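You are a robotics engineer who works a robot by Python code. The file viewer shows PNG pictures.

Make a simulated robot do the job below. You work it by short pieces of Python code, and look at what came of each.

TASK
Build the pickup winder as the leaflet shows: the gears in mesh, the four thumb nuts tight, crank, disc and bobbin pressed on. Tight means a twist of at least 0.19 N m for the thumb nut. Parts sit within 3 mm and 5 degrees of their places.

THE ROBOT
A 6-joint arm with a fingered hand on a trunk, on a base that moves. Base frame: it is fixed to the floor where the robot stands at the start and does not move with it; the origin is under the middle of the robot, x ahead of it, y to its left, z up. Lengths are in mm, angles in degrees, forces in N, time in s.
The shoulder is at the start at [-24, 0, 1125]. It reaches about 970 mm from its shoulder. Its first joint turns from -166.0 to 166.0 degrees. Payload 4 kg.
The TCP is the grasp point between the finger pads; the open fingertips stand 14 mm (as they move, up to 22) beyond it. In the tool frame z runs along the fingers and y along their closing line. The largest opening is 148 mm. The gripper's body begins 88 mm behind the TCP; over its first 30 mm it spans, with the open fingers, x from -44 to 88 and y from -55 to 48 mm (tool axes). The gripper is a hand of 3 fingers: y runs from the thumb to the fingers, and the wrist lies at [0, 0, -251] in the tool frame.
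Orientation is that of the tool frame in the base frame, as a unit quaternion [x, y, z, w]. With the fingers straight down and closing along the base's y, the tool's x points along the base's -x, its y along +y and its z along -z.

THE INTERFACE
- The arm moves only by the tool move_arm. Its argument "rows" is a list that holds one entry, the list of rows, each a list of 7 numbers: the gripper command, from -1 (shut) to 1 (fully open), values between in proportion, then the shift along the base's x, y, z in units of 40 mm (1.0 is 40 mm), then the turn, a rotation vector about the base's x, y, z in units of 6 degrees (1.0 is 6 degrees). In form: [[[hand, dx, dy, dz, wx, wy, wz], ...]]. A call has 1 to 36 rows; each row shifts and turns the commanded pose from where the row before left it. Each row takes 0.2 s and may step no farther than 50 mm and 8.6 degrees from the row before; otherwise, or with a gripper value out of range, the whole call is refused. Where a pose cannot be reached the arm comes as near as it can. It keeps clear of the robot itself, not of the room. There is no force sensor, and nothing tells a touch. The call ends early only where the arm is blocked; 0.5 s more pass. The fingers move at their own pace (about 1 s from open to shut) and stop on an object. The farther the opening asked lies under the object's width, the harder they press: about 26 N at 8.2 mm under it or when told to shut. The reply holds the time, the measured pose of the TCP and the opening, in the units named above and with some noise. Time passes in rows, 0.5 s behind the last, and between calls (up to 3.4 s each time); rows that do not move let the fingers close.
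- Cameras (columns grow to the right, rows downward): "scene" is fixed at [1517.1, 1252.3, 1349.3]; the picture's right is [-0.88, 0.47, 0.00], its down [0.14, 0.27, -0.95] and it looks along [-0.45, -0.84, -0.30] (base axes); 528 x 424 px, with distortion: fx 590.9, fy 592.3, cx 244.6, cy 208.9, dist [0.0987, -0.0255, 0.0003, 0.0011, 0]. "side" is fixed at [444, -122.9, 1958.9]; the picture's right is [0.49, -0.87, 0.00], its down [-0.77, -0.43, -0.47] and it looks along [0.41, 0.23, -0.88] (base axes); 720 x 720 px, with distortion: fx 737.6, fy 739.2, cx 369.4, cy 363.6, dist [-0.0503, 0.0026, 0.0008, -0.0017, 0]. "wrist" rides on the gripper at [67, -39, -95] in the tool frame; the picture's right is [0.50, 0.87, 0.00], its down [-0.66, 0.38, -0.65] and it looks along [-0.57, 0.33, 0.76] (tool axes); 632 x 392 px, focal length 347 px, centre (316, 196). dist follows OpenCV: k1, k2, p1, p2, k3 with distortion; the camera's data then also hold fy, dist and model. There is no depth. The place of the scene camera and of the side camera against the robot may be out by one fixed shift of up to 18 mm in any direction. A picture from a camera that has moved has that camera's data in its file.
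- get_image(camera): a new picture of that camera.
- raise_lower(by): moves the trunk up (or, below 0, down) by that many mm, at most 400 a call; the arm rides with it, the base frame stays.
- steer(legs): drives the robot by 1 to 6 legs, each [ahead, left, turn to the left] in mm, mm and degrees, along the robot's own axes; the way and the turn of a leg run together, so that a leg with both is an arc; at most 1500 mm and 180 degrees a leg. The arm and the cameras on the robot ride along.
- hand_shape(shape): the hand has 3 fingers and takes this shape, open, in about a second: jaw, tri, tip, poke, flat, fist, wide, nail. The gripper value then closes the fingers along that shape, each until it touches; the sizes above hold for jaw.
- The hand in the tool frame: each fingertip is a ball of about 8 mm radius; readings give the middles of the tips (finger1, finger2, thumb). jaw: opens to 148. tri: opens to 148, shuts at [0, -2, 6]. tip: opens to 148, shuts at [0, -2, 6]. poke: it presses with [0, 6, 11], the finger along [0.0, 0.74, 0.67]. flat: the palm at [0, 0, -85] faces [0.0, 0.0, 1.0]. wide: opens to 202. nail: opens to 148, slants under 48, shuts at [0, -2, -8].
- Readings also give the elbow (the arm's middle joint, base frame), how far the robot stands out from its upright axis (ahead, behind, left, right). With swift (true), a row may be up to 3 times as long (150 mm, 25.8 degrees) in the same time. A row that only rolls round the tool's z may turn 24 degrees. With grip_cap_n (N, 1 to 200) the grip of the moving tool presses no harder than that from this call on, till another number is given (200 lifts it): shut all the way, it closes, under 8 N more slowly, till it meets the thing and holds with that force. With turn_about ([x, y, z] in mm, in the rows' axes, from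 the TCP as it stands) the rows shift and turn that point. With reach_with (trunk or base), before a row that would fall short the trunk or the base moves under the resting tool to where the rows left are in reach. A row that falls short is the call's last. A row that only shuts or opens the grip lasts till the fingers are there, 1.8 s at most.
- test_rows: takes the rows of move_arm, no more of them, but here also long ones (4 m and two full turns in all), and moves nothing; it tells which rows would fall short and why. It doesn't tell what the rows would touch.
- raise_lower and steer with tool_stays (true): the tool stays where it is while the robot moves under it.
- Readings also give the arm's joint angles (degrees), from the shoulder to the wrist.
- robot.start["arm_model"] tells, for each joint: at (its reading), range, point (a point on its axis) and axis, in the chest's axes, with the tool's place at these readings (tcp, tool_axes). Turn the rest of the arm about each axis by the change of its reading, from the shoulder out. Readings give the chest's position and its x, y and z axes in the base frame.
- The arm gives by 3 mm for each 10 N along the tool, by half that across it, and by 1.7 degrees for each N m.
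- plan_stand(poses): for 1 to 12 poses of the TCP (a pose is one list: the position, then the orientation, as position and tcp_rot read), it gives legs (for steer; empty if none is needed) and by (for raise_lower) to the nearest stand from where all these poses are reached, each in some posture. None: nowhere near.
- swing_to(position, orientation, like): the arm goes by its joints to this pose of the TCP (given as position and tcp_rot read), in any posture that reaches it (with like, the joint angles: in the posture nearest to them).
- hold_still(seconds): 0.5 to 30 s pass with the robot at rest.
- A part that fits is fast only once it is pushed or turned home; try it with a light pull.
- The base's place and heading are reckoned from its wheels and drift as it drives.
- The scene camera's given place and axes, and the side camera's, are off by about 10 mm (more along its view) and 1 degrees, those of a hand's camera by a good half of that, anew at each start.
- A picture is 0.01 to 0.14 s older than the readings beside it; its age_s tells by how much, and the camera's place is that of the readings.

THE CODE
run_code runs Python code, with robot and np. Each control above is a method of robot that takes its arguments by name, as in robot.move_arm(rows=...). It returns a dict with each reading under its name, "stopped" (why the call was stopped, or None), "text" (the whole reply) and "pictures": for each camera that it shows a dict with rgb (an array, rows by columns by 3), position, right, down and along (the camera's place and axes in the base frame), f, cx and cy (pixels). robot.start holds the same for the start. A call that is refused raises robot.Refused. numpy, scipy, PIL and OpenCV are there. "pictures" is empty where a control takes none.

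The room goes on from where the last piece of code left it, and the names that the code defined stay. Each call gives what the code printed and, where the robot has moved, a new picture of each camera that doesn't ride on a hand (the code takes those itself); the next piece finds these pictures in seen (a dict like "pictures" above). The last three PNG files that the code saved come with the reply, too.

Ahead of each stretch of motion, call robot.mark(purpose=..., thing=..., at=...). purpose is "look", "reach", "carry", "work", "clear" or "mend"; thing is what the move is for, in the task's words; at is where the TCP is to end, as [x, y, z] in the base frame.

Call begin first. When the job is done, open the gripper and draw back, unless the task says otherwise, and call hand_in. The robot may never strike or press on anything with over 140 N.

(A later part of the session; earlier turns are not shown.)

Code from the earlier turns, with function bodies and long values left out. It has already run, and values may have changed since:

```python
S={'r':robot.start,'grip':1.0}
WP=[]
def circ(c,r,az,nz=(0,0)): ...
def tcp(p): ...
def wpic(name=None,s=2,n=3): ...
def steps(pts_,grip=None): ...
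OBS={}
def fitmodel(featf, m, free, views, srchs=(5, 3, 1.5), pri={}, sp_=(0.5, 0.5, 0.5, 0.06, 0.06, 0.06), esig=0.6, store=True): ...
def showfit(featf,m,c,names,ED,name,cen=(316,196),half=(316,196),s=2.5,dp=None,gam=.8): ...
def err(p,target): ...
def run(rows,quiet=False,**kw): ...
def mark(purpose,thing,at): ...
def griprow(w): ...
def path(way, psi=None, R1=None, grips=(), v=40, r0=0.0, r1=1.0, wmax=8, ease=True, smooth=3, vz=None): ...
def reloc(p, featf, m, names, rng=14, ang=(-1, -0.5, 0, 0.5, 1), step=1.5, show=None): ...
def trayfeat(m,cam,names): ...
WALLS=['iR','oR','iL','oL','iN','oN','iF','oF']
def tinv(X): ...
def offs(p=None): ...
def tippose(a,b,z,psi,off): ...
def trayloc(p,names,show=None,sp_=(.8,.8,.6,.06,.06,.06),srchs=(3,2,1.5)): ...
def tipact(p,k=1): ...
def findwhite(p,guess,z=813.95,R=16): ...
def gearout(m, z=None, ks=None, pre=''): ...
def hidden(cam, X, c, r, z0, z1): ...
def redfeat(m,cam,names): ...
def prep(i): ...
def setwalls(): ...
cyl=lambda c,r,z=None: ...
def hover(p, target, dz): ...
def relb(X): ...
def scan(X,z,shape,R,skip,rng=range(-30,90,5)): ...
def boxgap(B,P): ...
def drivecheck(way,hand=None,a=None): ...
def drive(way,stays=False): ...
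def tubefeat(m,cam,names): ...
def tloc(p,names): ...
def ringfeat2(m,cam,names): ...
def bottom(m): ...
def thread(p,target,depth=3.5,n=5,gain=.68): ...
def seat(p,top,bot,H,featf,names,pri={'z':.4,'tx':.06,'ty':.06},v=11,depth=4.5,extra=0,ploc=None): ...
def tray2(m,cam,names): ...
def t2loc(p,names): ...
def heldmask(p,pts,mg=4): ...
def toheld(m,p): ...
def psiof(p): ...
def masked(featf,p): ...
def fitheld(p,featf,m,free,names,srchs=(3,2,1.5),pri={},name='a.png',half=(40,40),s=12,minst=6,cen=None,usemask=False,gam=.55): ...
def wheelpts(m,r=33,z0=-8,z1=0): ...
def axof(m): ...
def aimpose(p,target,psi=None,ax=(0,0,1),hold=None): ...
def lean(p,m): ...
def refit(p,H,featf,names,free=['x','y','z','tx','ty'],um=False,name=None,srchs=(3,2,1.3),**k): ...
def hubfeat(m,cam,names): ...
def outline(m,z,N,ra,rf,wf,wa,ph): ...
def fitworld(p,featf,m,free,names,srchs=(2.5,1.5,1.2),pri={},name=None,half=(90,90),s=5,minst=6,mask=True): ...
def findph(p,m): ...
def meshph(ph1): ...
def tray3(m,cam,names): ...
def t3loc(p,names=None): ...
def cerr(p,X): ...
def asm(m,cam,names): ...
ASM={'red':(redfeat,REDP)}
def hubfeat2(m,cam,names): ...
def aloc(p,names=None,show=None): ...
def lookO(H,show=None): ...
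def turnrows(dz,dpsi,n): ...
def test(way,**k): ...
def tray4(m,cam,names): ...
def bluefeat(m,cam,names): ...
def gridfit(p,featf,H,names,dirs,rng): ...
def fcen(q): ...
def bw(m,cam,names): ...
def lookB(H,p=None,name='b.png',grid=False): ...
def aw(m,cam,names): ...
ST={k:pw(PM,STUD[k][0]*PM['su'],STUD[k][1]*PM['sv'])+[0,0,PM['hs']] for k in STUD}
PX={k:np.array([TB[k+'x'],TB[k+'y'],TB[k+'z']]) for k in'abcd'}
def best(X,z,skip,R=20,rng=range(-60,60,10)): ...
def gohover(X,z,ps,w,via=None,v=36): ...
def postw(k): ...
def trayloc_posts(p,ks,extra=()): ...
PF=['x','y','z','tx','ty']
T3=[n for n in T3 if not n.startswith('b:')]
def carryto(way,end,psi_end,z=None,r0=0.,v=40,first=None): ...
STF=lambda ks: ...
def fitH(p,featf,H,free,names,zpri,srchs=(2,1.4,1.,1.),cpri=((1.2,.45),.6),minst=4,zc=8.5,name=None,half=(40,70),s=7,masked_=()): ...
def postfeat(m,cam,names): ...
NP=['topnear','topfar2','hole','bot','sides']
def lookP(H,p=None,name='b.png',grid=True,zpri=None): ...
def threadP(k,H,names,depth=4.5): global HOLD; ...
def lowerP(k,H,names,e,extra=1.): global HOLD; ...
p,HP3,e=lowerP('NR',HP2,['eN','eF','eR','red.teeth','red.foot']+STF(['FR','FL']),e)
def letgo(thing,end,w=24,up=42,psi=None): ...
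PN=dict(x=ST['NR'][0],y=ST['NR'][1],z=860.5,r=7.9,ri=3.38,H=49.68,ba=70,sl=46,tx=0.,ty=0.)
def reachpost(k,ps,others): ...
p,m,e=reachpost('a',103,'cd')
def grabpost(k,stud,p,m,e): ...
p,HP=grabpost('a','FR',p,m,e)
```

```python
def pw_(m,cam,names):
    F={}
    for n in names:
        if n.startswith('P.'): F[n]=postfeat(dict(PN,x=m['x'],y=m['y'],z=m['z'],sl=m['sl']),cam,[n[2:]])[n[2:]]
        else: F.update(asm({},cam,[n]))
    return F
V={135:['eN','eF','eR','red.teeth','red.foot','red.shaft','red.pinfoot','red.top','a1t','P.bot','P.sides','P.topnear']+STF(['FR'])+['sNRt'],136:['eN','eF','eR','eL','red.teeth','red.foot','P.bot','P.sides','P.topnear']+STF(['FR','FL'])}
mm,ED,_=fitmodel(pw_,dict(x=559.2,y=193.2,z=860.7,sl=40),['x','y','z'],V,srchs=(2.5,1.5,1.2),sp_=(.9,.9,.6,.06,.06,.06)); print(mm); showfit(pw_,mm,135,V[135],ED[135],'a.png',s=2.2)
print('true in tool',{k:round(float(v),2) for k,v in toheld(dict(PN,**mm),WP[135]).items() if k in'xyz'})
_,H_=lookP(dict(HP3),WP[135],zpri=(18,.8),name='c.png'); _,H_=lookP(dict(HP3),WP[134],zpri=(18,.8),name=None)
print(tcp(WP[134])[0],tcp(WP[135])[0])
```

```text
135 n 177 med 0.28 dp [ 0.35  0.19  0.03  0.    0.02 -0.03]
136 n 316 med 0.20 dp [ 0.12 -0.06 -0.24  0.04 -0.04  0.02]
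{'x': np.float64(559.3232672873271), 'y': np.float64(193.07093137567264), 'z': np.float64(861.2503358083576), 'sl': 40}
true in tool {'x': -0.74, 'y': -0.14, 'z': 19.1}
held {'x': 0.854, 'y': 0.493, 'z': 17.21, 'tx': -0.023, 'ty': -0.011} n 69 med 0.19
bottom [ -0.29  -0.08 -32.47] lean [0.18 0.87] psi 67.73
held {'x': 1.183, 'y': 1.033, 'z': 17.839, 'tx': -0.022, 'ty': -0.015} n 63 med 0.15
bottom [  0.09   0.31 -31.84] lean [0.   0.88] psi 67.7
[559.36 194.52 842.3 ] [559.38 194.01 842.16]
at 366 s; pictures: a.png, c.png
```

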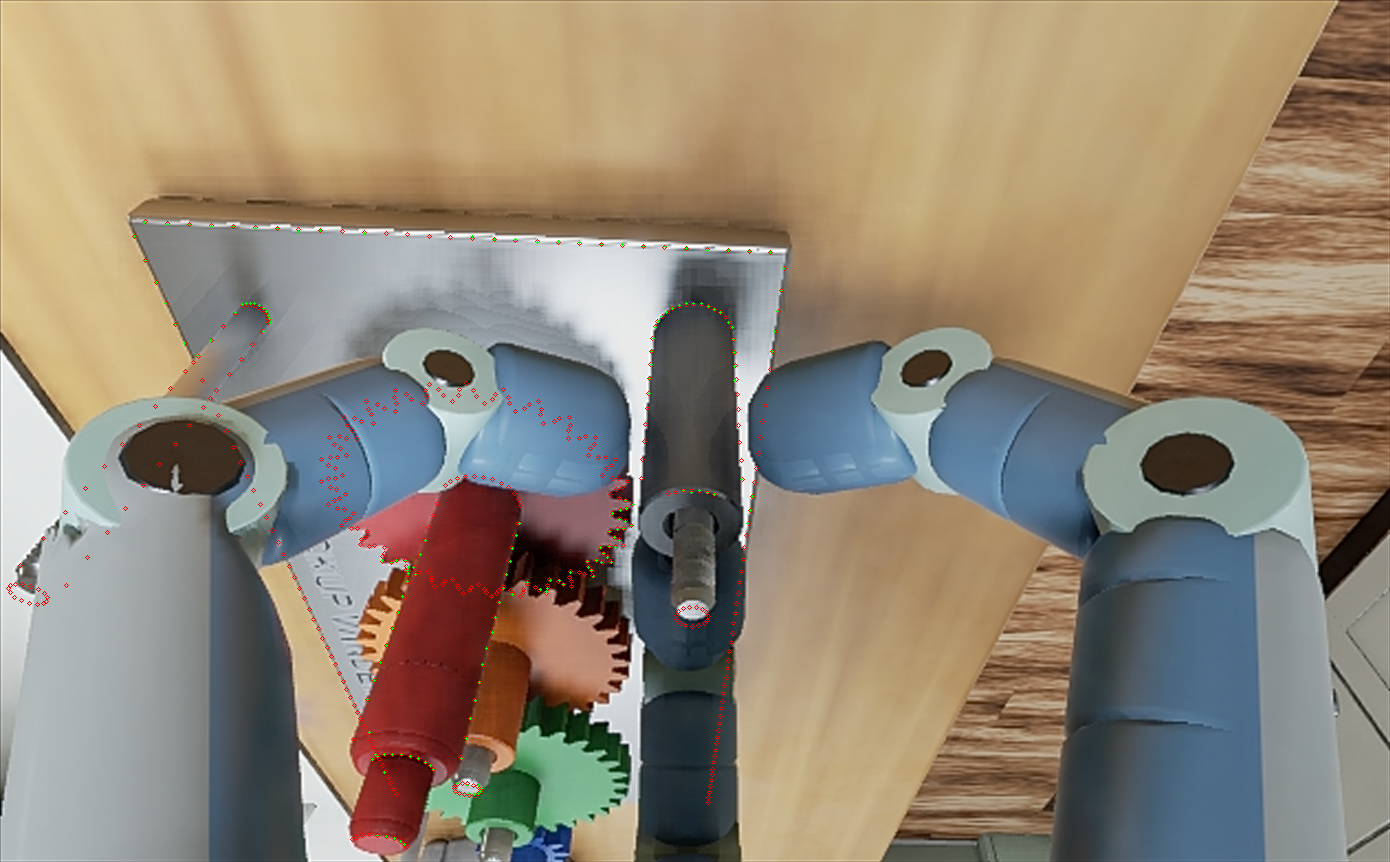

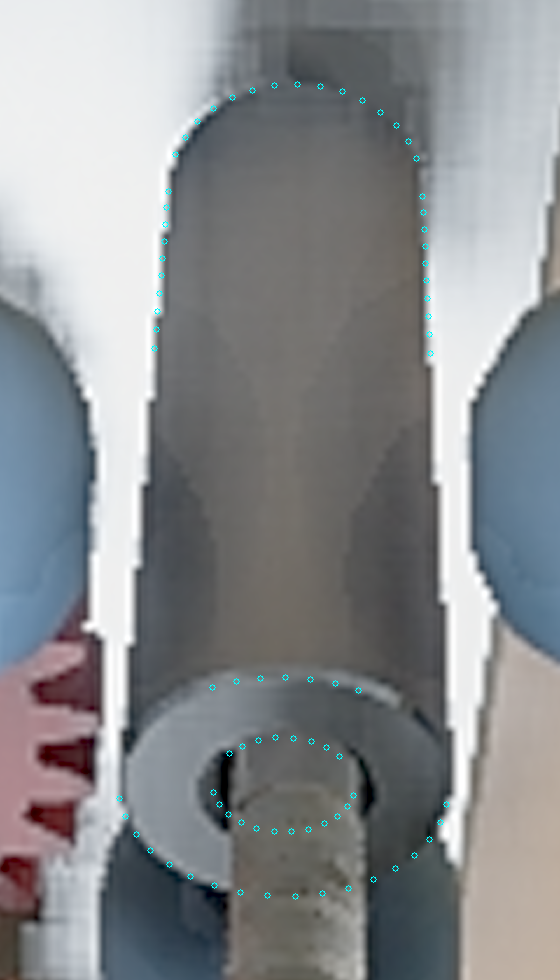

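```python
def lookP(H,p=None,name='b.png',grid=True,zpri=None):
    p=p or wpic()
    if grid:
        Hb=gridfit(p,postfeat,H,['bot'],['x','y'],[np.arange(-1.5,1.51,.25)]*2); Ht=gridfit(p,postfeat,H,['topnear','topfar2','hole'],['x','y'],[np.arange(-1.8,1.81,.2)]*2); b=bottom(Hb)
        H=dict(Ht,tx=(b[0]-Ht['x'])/H['H'],ty=(b[1]-Ht['y'])/H['H'])
    m=fitH(p,postfeat,H,PF,NP,zpri or (H['z'],.4),cpri=((.1,.1),.8),srchs=(1.5,1.2,1.),name=name)
    b=bottom(m); heldmask(p,np.vstack([circ((m['x'],m['y'],m['z']),8.5,np.arange(0,360,15.)),circ(b,8.5,np.arange(0,360,15.))]),2); print('bottom',b,'lean',lean(p,m),'psi',round(psiof(p),2)); return p,m
ZP=(20.7,.4); p,HP=lookP(dict(HP,z=20.7,x=HP['x']-.9,y=HP['y']-.5),p,zpri=ZP,name=None)
T3=[n for n in T3 if not n.startswith('a:')]
p=carryto([(338,-567,70),(250,-290,56)],[585,165,940],58)
p,HP=lookP(HP,p,zpri=ZP); HOLD=bottom(HP)
ASM['pNR']=(postfeat,dict(PN,x=559.25,y=193.1,z=860.8))
PSF=lambda ks:['p'+k+'.'+w for k in ks for w in('bot','sides','topnear')]
AN4=['eN','eF','eR','eL','red.teeth','red.foot']+STF(['FR','FL','NL'])+PSF(['NR'])
reloc(p,asm,{},AN4,rng=10,show='a.png'); S['cp']=tcp(p)[0]
```

```text
held {'x': 0.183, 'y': -0.619, 'z': 20.54, 'tx': 0.004, 'ty': 0.002} n 71 med 0.13
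bottom [  0.37  -0.53 -29.14] lean [ 0.37 -0.52] psi 103.04
legs [[-49.0, 634.0, -25.0], [207.0, 205.0, -14.0]] box gaps bin/cart/table [[106, 32, 370], [-37, 89, 152]] round cart 291 | hand-leaflet 170 hand ends [585. 165. 940.] min y -621
t 367.6 pos [955.7, -43.6, 940.5] yaw/tilt [96.    0.17 -0.15] w 13.1 j [1.8, 36.7, 0.0, 82.5, 0.2, 53.0, -94.3] base [971.1, -609.9, 93.9]  
legs [[-49.0, 634.0, -25.0], [207.0, 205.0, -14.0]] box gaps bin/cart/table [[106, 32, 370], [-37, 89, 152]] round cart 291 | hand-leaflet 170 hand ends [585. 165. 940.] min y -621
t 375.8 pos [621.3, 163.9, 939.9] yaw/tilt [56.82  0.16 -0.05] w 13.1 j [1.8, 36.7, 0.0, 82.5, 0.3, 53.0, -94.4] base [278.6, -287.3, 54.1]  
base [ 269.28 -292.3    55.24] cp [602.9  165.65 939.9 ] psi cmd [57.96 -0.   -0.  ]
pic 141 tcp [602.41 166.02 939.53] cmd [602.9  165.65 939.9 ]
held {'x': -0.161, 'y': -0.866, 'z': 20.689, 'tx': 0.016, 'ty': 0.011} n 77 med 0.18
bottom [  0.61  -0.32 -28.99] lean [-0.04 -1.24] psi 57.92
141 n 302 med 0.22 dp [ 0.05 -0.32 -0.65  0.02 -0.01 -0.21]
141 n 286 med 0.21 dp [-0.01 -0.05 -0.61  0.02 -0.01  0.  ]
st [-21.13  11.     1.94] base [ 267.49 -293.77   56.04] tcp [594.24 169.1  938.95] cmd [594.73 168.76 939.9 ]
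at 376 s; pictures: scene, side, b.png, a.png
```

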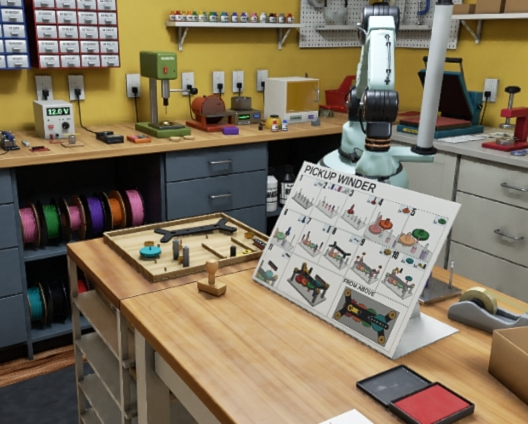

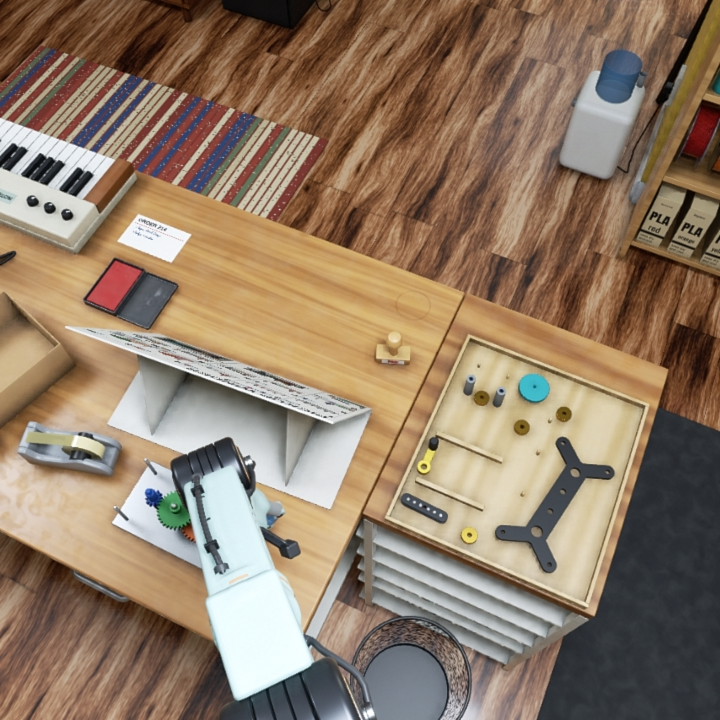

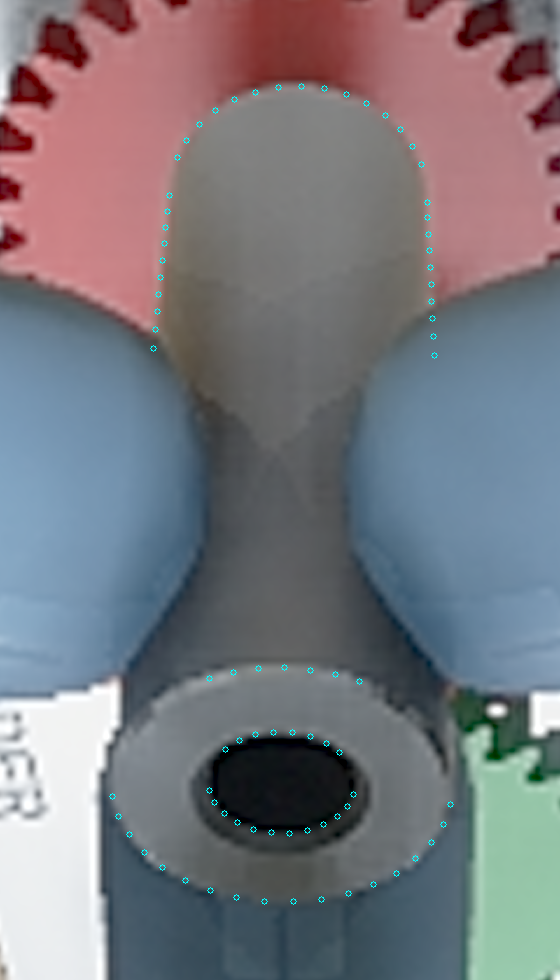

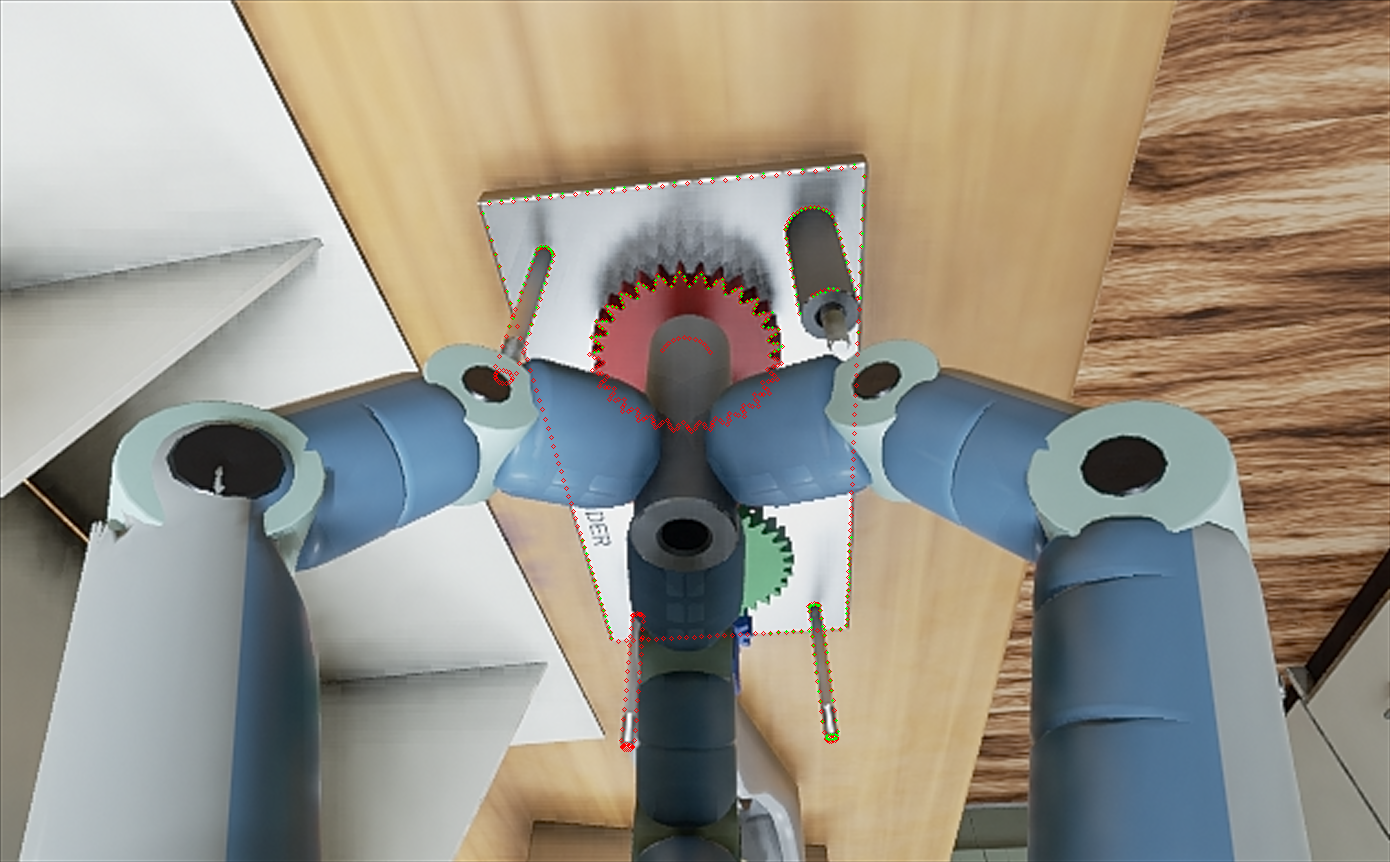

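```python
def hoverP(k,ps,H,names,zp):
    global HOLD
    p=WP[-1]; HOLD=bottom(H); cp,R1=aimpose(p,ST[k]+[0,0,4.],ps,axof(H)); d=(S['cp']-cp)[:2]; d=d/max(np.linalg.norm(d),1)*min(8,np.linalg.norm(d)/2)
    run(path([cp+[d[0],d[1],17],cp+[0,0,6],cp],R1=R1,v=26))
    p,H=lookP(H,zpri=zp); HOLD=bottom(H); aloc(p,names,show='a.png'); e=err(p,ST[k]); return p,H,e
p,HP,e=hoverP('FR',58,HP,AN4,ZP)
```

```text
t 377.0 pos [671.0, 192.9, 910.1] yaw/tilt [56.31 -0.61 -0.07] w 13.0 j [3.6, 48.0, 0.0, 65.3, -0.1, 59.7, -95.4] base [278.5, -287.0, 54.1]  
pic 142 tcp [644.07 200.12 910.36] cmd [643.49 200.22 909.62]
held {'x': 0.063, 'y': -0.531, 'z': 20.669, 'tx': 0.011, 'ty': -0.001} n 77 med 0.15
bottom [  0.62  -0.6  -29.01] lean [-0.49  0.22] psi 58.18
142 n 284 med 0.21 dp [-0.78  0.42 -0.64 -0.03 -0.    0.  ]
tcp [643.27 200.46 909.67] to go [-0.04 -0.27 -4.03]
at 377 s; pictures: scene, side, b.png, a.png
```

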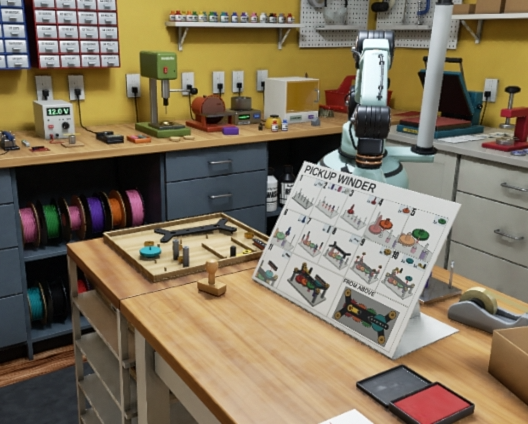

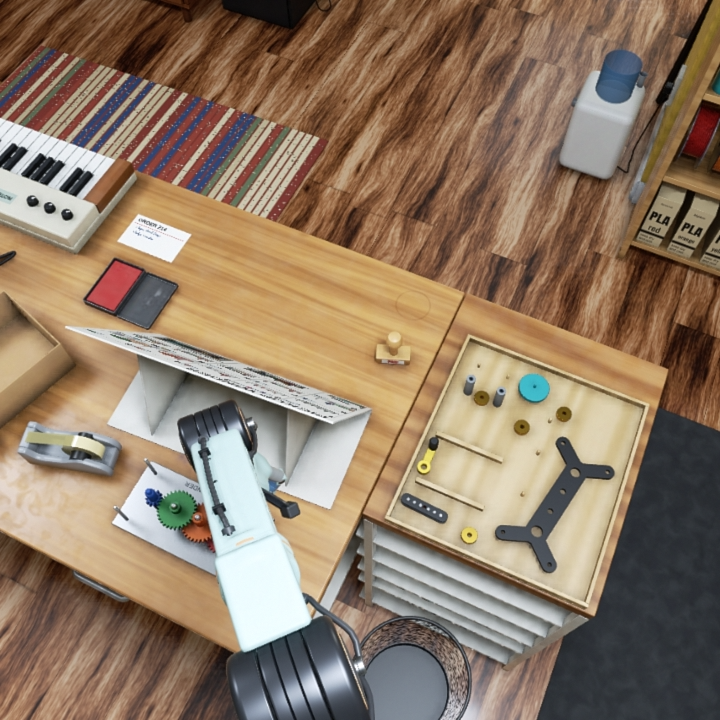

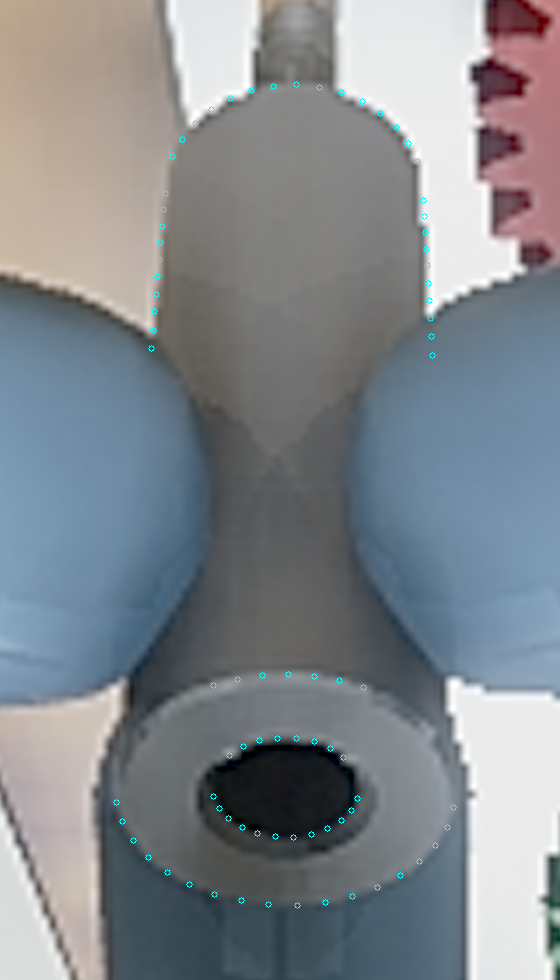

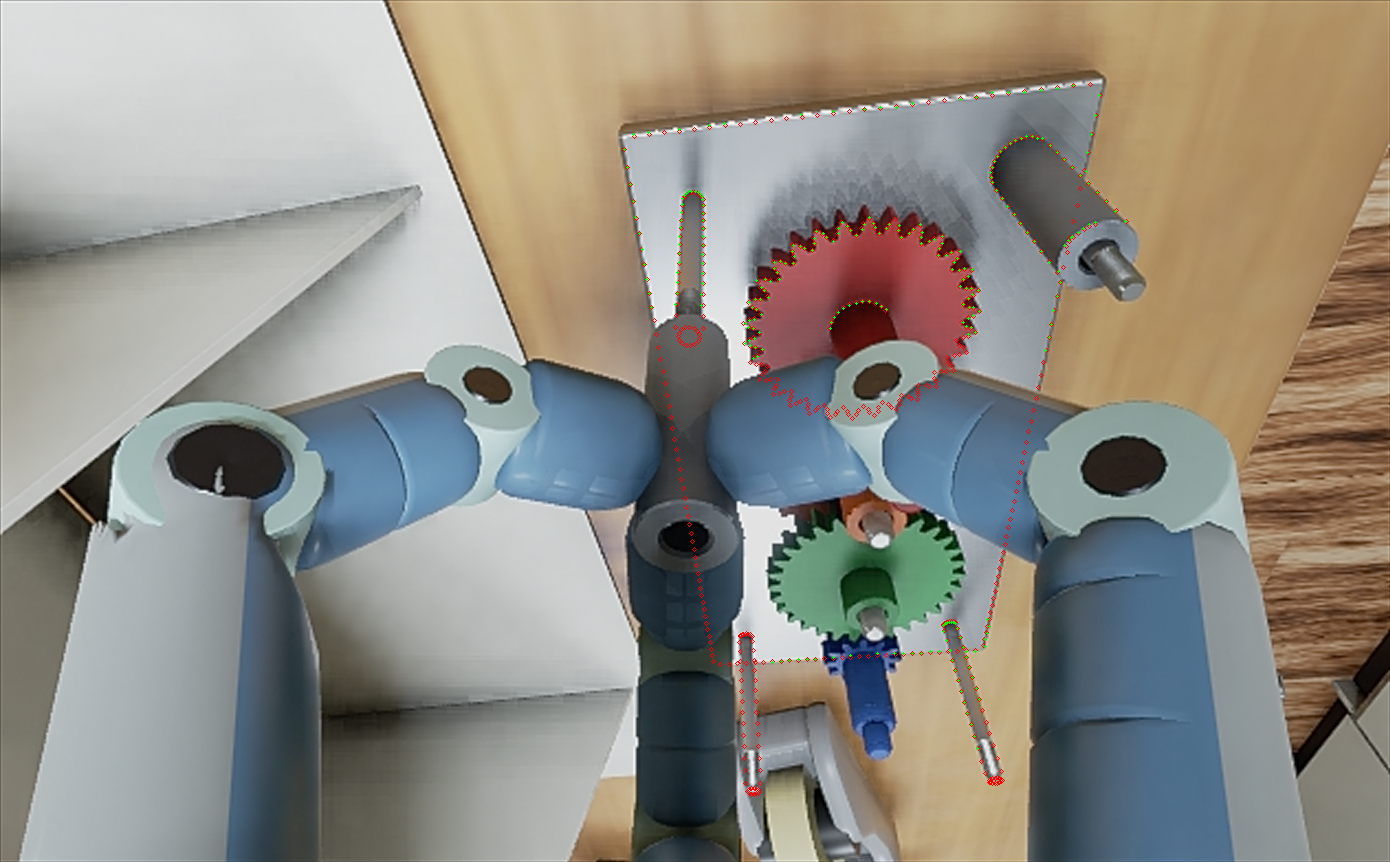

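```python
o0=offs(p)[2]; p,HP2,e=threadP('FR',HP,AN4,depth=5)
free=abs(offs(p)[2]-o0)<1.5 and np.linalg.norm(bottom(HP2)-bottom(HP))<1.2 and np.linalg.norm(e[:2])<1.6; print('free',free)
if free: p,HP3,e=lowerP('FR',HP2,['eN','eF','eR','red.teeth','red.foot','red.shaft']+PSF(['NR']),e,extra=.6)
```

```text
t 378.2 pos [671.0, 194.3, 901.0] yaw/tilt [56.31 -0.61 -0.07] w 13.0 j [3.5, 48.7, 0.0, 65.5, -0.1, 58.8, -95.4] base [278.6, -287.0, 54.1]  
pic 143 tcp [643.24 200.66 900.99] cmd [643.47 200.06 900.59]
held {'x': 0.134, 'y': -0.397, 'z': 20.628, 'tx': 0.009, 'ty': -0.006} n 76 med 0.14
bottom [  0.57  -0.72 -29.05] lean [-0.67  0.52] psi 58.19
143 n 268 med 0.20 dp [ 0.06 -0.01 -0.13 -0.   -0.   -0.  ]
tcp [643.3  200.65 900.85] to go [-0.14 -0.36  4.83]
moved [-0.05 -0.11 -0.04] off [-0.17  0.59  0.26]
free True
t 379.8 pos [671.0, 193.4, 841.4] yaw/tilt [56.21 -0.67  0.03] w 12.7 j [3.5, 54.0, 0.0, 65.6, -0.1, 53.3, -95.4] base [278.6, -286.9, 54.1]  
pic 144 tcp [643.84 200.01 841.  ] cmd [643.47 200.06 839.18]
held {'x': -0.172, 'y': -0.738, 'z': 20.616, 'tx': 0.015, 'ty': 0.012} n 68 med 0.28
bottom [  0.57  -0.14 -29.06] lean [ 0.03 -0.39] psi 58.19
144 n 93 med 0.16 dp [-0.34 -0.07 -0.19 -0.01  0.02 -0.02]
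tcp [643.5  199.91 840.79] to go [ 0.15  0.05 -0.73]
moved [ 0.    0.57 -0.01] off [ 0.03 -0.14  1.61]
at 380 s; pictures: scene, side, b.png, a.png
```

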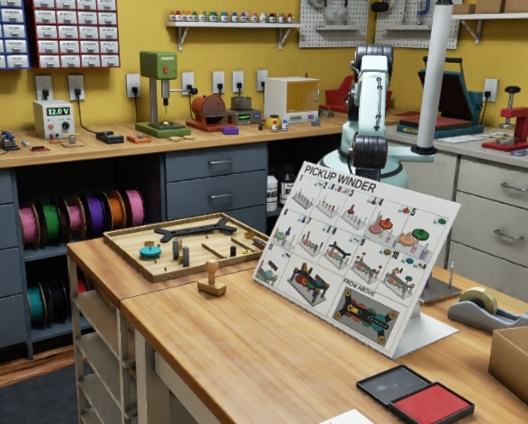

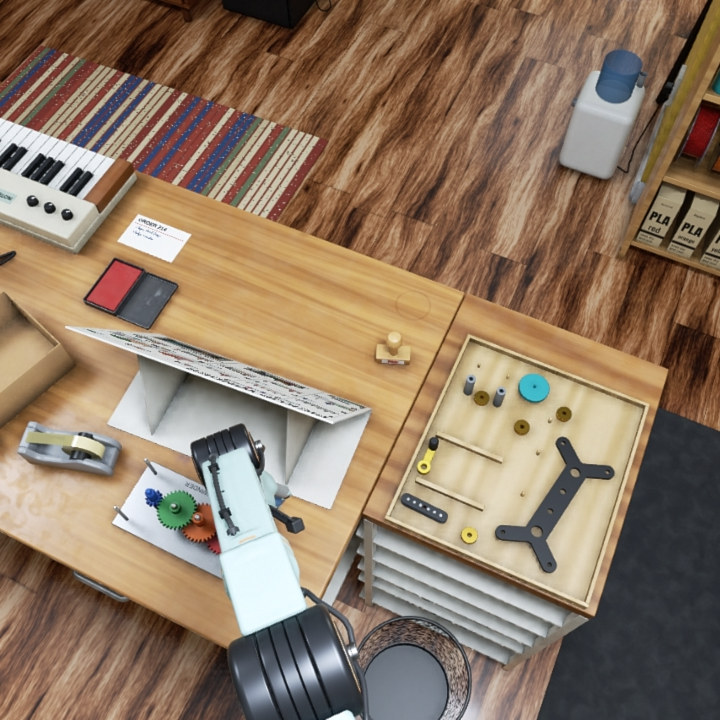

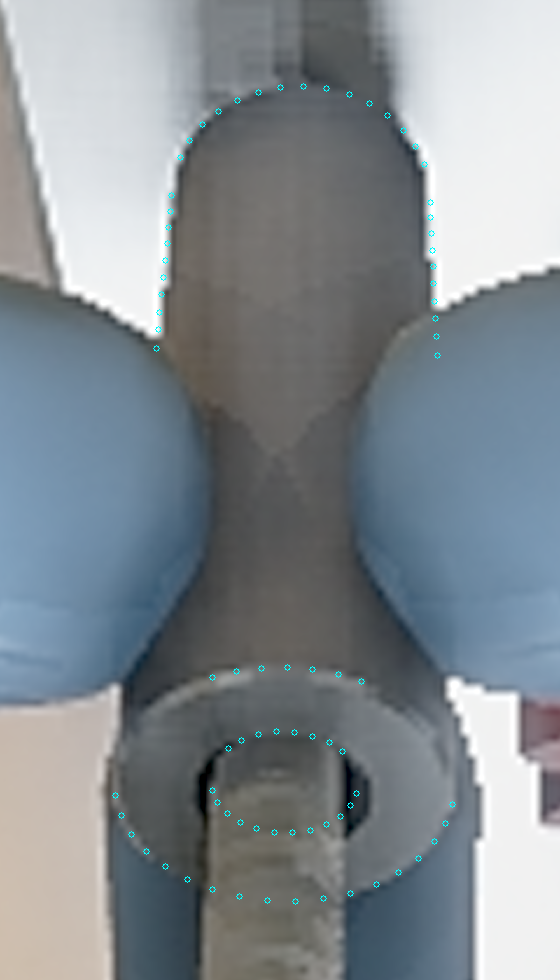

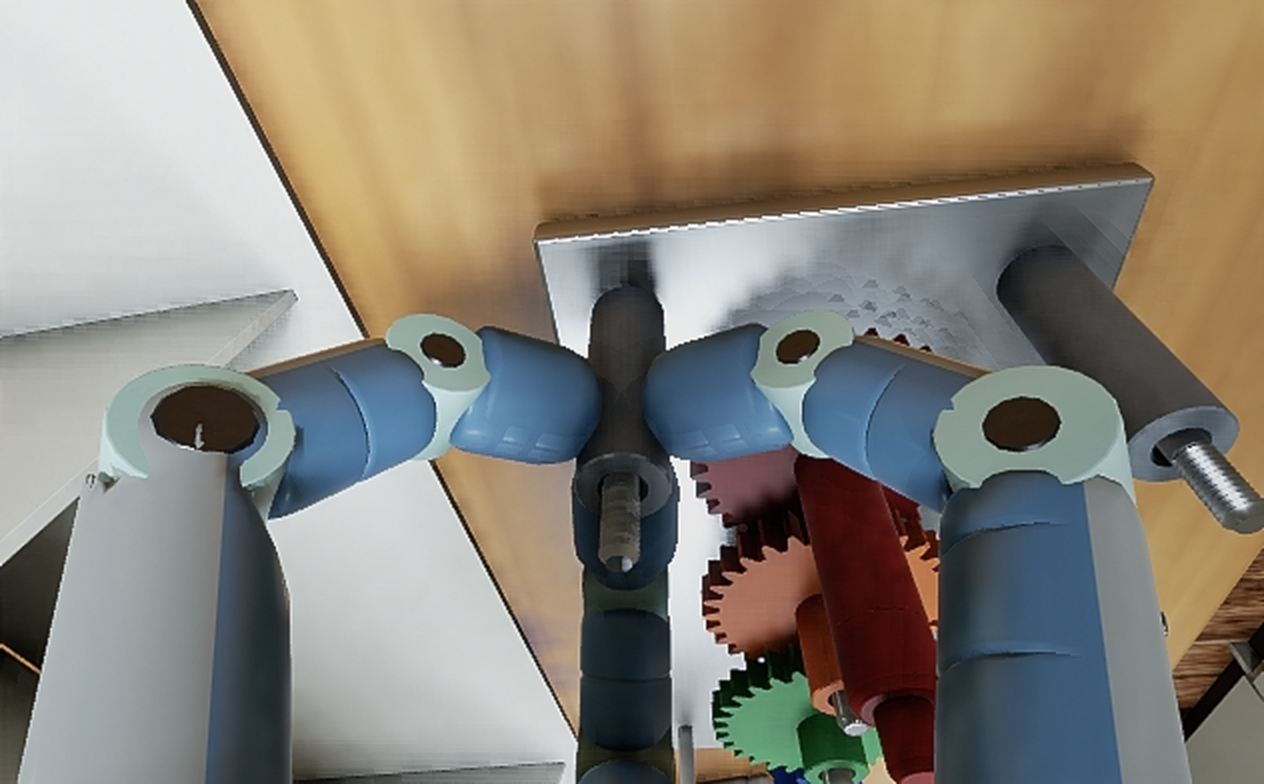

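```python
p1,p=letgo('post',[600,172,928])
OBS['pFR']=[cyl(ST['FR'][:2],8,860.8)]
aloc(p,['eN','eF','eR','eL','red.teeth','red.foot']+STF(['NL','FL'])+PSF(['NR']))
m=fitworld(p,postfeat,dict(PN,x=ST['FR'][0],y=ST['FR'][1]),['x','y','z'],['bot','sides','topnear'],name='b.png',half=(60,80),s=6); ASM['pFR']=(postfeat,dict(m,z=860.8))
best(PX['d'],838,('post d',),rng=range(-10,50,5)); 
mark('reach','post',[PX['d'][0],PX['d'][1],838])
drive([(335,-565,70),(900,-612,93)])
p=wpic('a.png')
reloc(p,tray3,{},WALLS+['c:o','c:i','c:s','d:o','d:i','d:s','nut1','nut2'],rng=14,show='a.png'); S['cp']=tcp(p)[0]
```

```text
t 381.0 pos [670.8, 193.3, 841.4] yaw/tilt [56.31 -1.08  0.07] w 23.7 j [3.5, 54.3, 0.0, 64.9, -0.1, 54.2, -95.3] base [278.6, -287.0, 54.1]  
pic 145 tcp [643.45 199.98 841.14] cmd [643.47 200.06 839.18]
t 382.6 pos [626.4, 165.8, 927.7] yaw/tilt [56.21 -1.08  0.07] w 23.3 j [1.9, 39.1, 0.0, 79.9, -0.4, 54.2, -93.6] base [278.6, -287.0, 54.1]  
pic 146 tcp [600.44 171.33 928.18] cmd [600. 172. 928.]
146 n 255 med 0.17 dp [-0.03 -0.19 -0.67 -0.01  0.01  0.02]
fit {'x': 644.38, 'y': 201.08, 'z': 858.57} n 29 med 0.08
{-10: 19.2, -5: 19.4, 0: 19.7, 5: 20.1, 10: 20.6, 15: 21.2, 20: 21.7, 25: 18.1, 30: 14.5, 35: 10.9, 40: 7.5, 45: 3.9}
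legs [[-212.0, -184.0, 14.0], [37.0, -570.0, 23.0]] box gaps bin/cart/table [[-23, 87, 172], [108, 35, 370]] round cart 292 | hand-leaflet 155 hand ends [886. -40. 928.] min y -622
t 390.1 pos [942.4, -59.6, 927.9] yaw/tilt [90.97 -0.97 -0.49] w 23.3 j [1.9, 39.2, 0.0, 79.8, -0.4, 54.4, -93.6] base [911.8, -627.7, 89.0]  
base [ 911.84 -612.56   90.94] cp [923.21 -43.75 927.9 ] psi cmd [92.91 -1.07 -0.68]
pic 147 tcp [922.81 -43.44 928.36] cmd [923.21 -43.75 927.9 ]
147 n 204 med 0.19 dp [-0.56  1.09 -2.16  0.03 -0.05 -0.18]
147 n 202 med 0.19 dp [ 0.02 -0.02 -2.15  0.03 -0.05  0.01]
st [-27.45  11.85   2.26] base [ 908.99 -610.96   91.26] tcp [916.87 -41.75 926.22] cmd [917.18 -42.09 927.9 ]
at 390 s; pictures: scene, side, b.png, a.png
```

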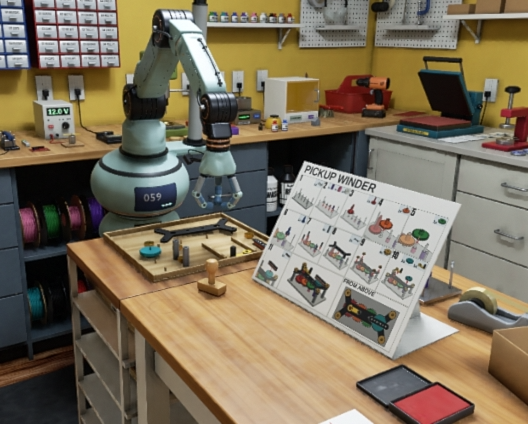

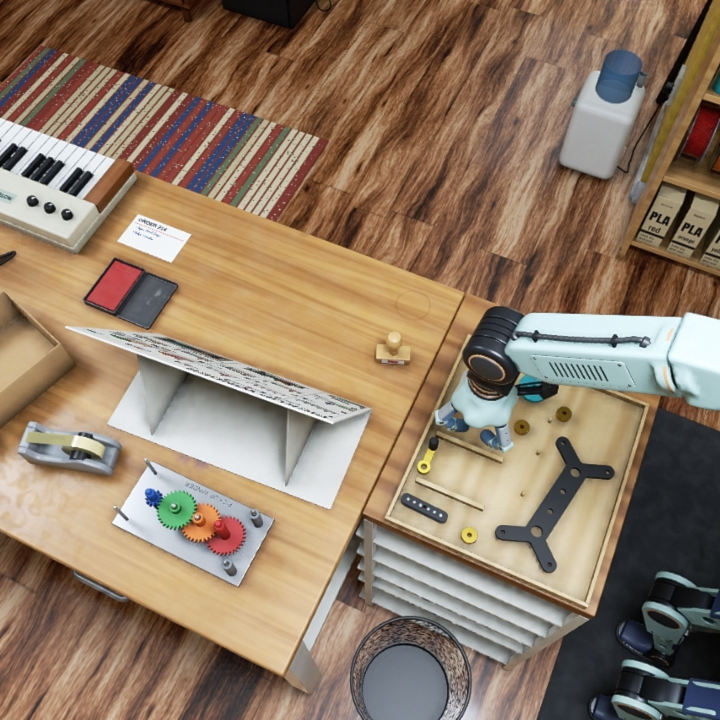

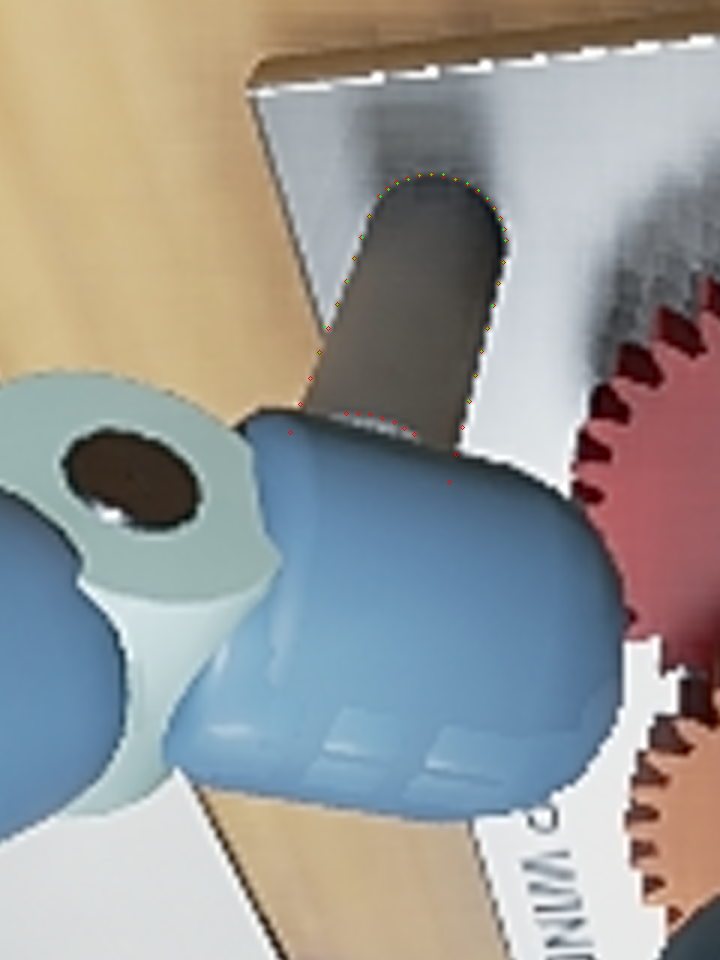

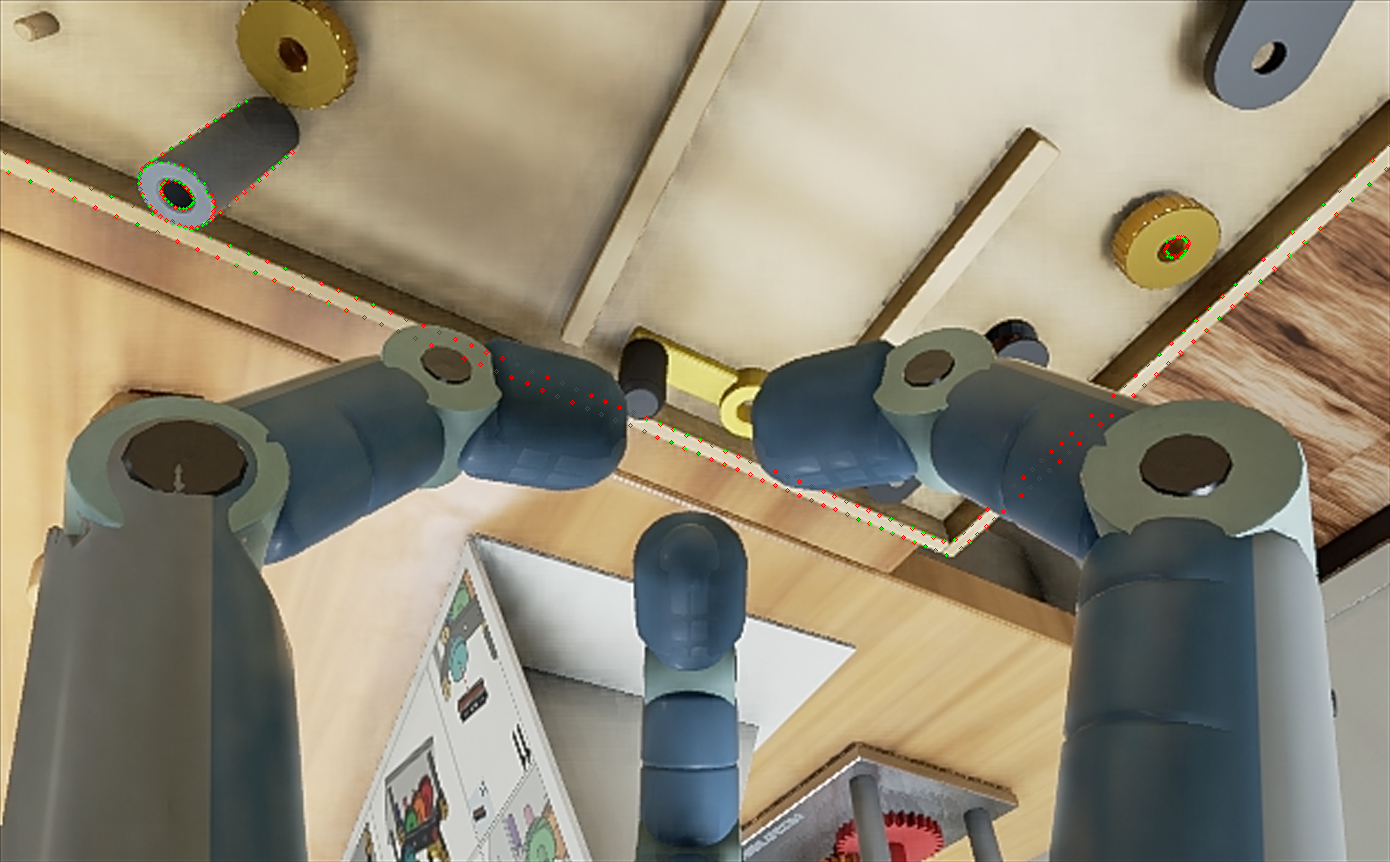

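```python
ASM['pFR'][1].update(x=ST['FR'][0]+.1,y=ST['FR'][1]+.1)
p,m,e=reachpost('d',20,'c')
```

```text
t 393.3 pos [1054.1, -66.2, 863.4] yaw/tilt [17.49 -0.1  -0.13] w 24.4 j [12.8, 45.9, 0.0, 79.0, 2.1, 47.7, -32.7] base [912.0, -627.7, 89.0]  
pic 148 tcp [1028.67  -44.52  863.46] cmd [1028.3   -44.01  863.  ]
148 n 187 med 0.30 dp [-0.71 -0.13 -0.77 -0.02  0.07  0.05]
tcp [1027.8   -44.66  862.61] off [-0.5  -0.65 -0.39]
fit {'x': 1029.03, 'y': -43.66} n 84 med 0.16
centre error [0.48 0.73]
t 394.3 pos [1053.1, -64.1, 839.6] yaw/tilt [17.61 -0.1  -0.13] w 24.4 j [12.7, 48.5, 0.0, 78.2, 2.1, 45.9, -32.7] base [912.0, -627.7, 89.0]  
pic 149 tcp [1028.86  -42.32  839.39] cmd [1028.65  -43.46  838.2 ]
149 n 158 med 0.23 dp [-1.39  0.02 -0.46  0.01  0.06  0.01]
tcp [1027.38  -42.34  838.88] off [-1.28  1.12  0.69]
fit {'x': 1028.19, 'y': -43.48} n 53 med 0.18
centre error [ 0.06 -1.42]
at 394 s; pictures: scene, side, a.png
```

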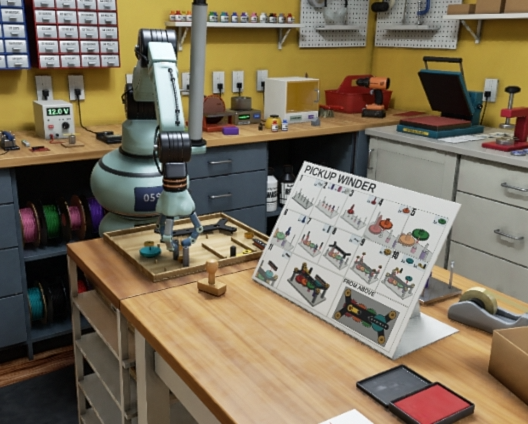

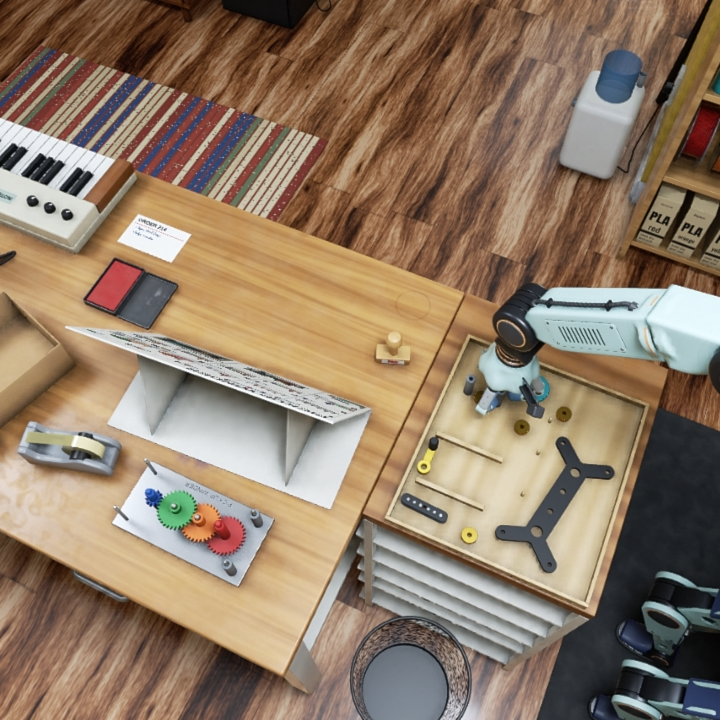

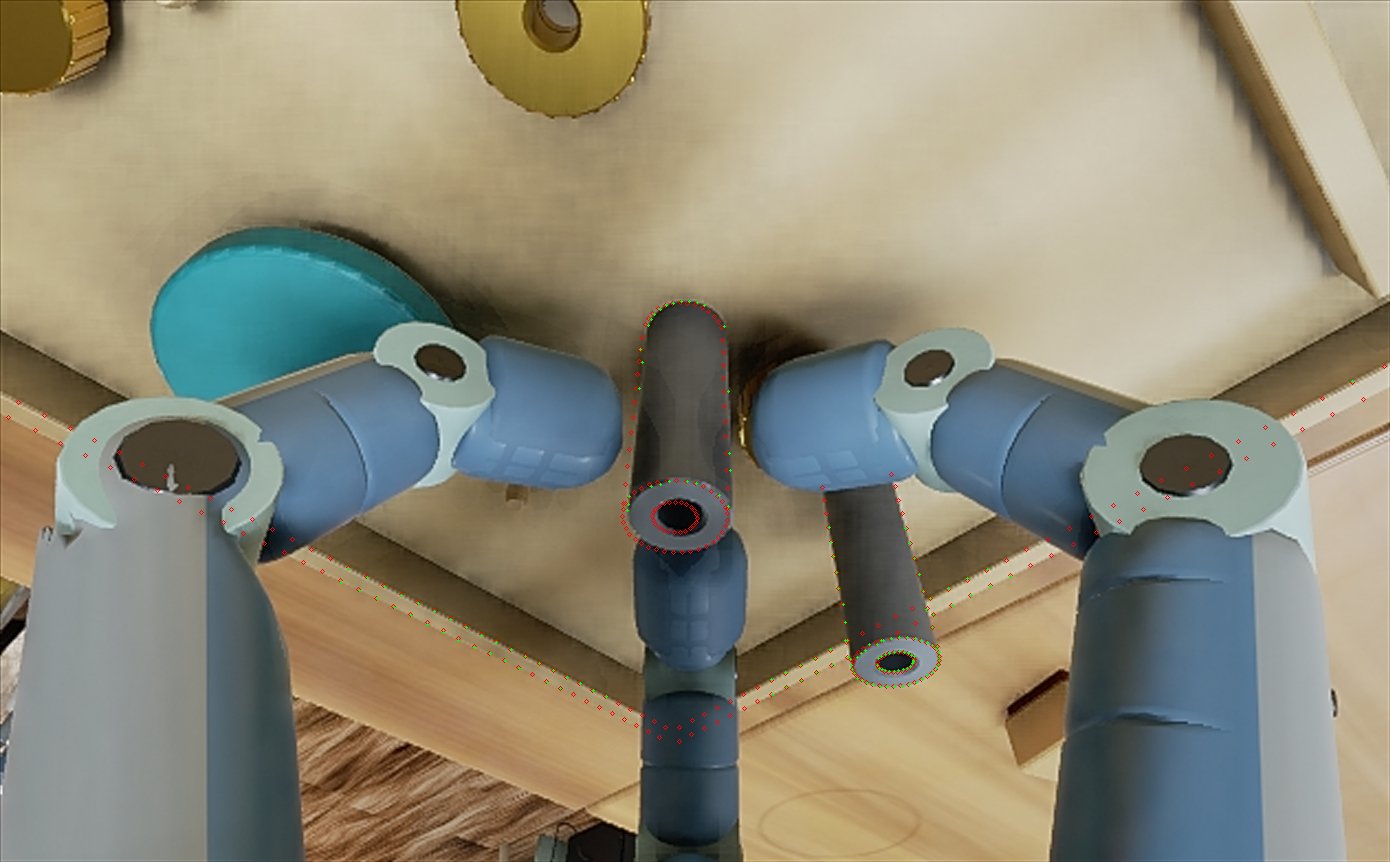

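```python
CEN=np.array([.4,.1,0.]); e=cerr(p,[m['x'],m['y'],840])
def grabpost(k,stud,p,m,e):
    H0=dict(toheld(m,p),sl=17,ba=70,r=7.9,ri=3.38,H=49.68); print('z before',H0['z'])
    gn=.7 if np.linalg.norm(e[:2])>1.2 else .5
    run([[S['grip'],e[0]*gn/40,e[1]*gn/40,0,0,0,0]]+griprow(None),grip_cap_n=10)
    mark('carry','post',[ST[stud][0],ST[stud][1],843])
    c=S['cp'].copy(); run(steps([c+[0,0,d] for d in(4,11,21,36,54,68)]))
    H0.update(x=.1,y=.1,z=H0['z']+2.3); zp=(H0['z'],.45)
    p,H=lookP(H0,zpri=zp); OBS.pop('post '+k,None); return p,H,zp
p,HP,ZP=grabpost('d','NL',p,m,e); T3=[n for n in T3 if not n.startswith('d:')]
```

```text
centre error [ 0.47 -1.38]
z before 16.502164929979205
t 395.8 pos [1053.3, -65.0, 839.4] yaw/tilt [17.61 -0.1  -0.13] w 12.9 j [12.7, 48.4, 0.0, 78.6, 2.2, 45.6, -32.8] base [912.0, -627.7, 89.0]  
t 397.4 pos [1055.3, -66.3, 909.8] yaw/tilt [17.61  0.02 -0.11] w 12.7 j [12.9, 41.8, 0.0, 78.5, 2.0, 52.3, -32.7] base [912.0, -627.7, 89.0]  
pic 150 tcp [1029.53  -44.04  908.98] cmd [1028.98  -44.42  906.2 ]
held {'x': 0.764, 'y': -1.19, 'z': 19.012, 'tx': 0.015, 'ty': -0.002} n 78 med 0.14
bottom [  1.52  -1.31 -30.67] lean [-1.02 -0.16] psi 19.9
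at 397 s; pictures: scene, side, b.png
```

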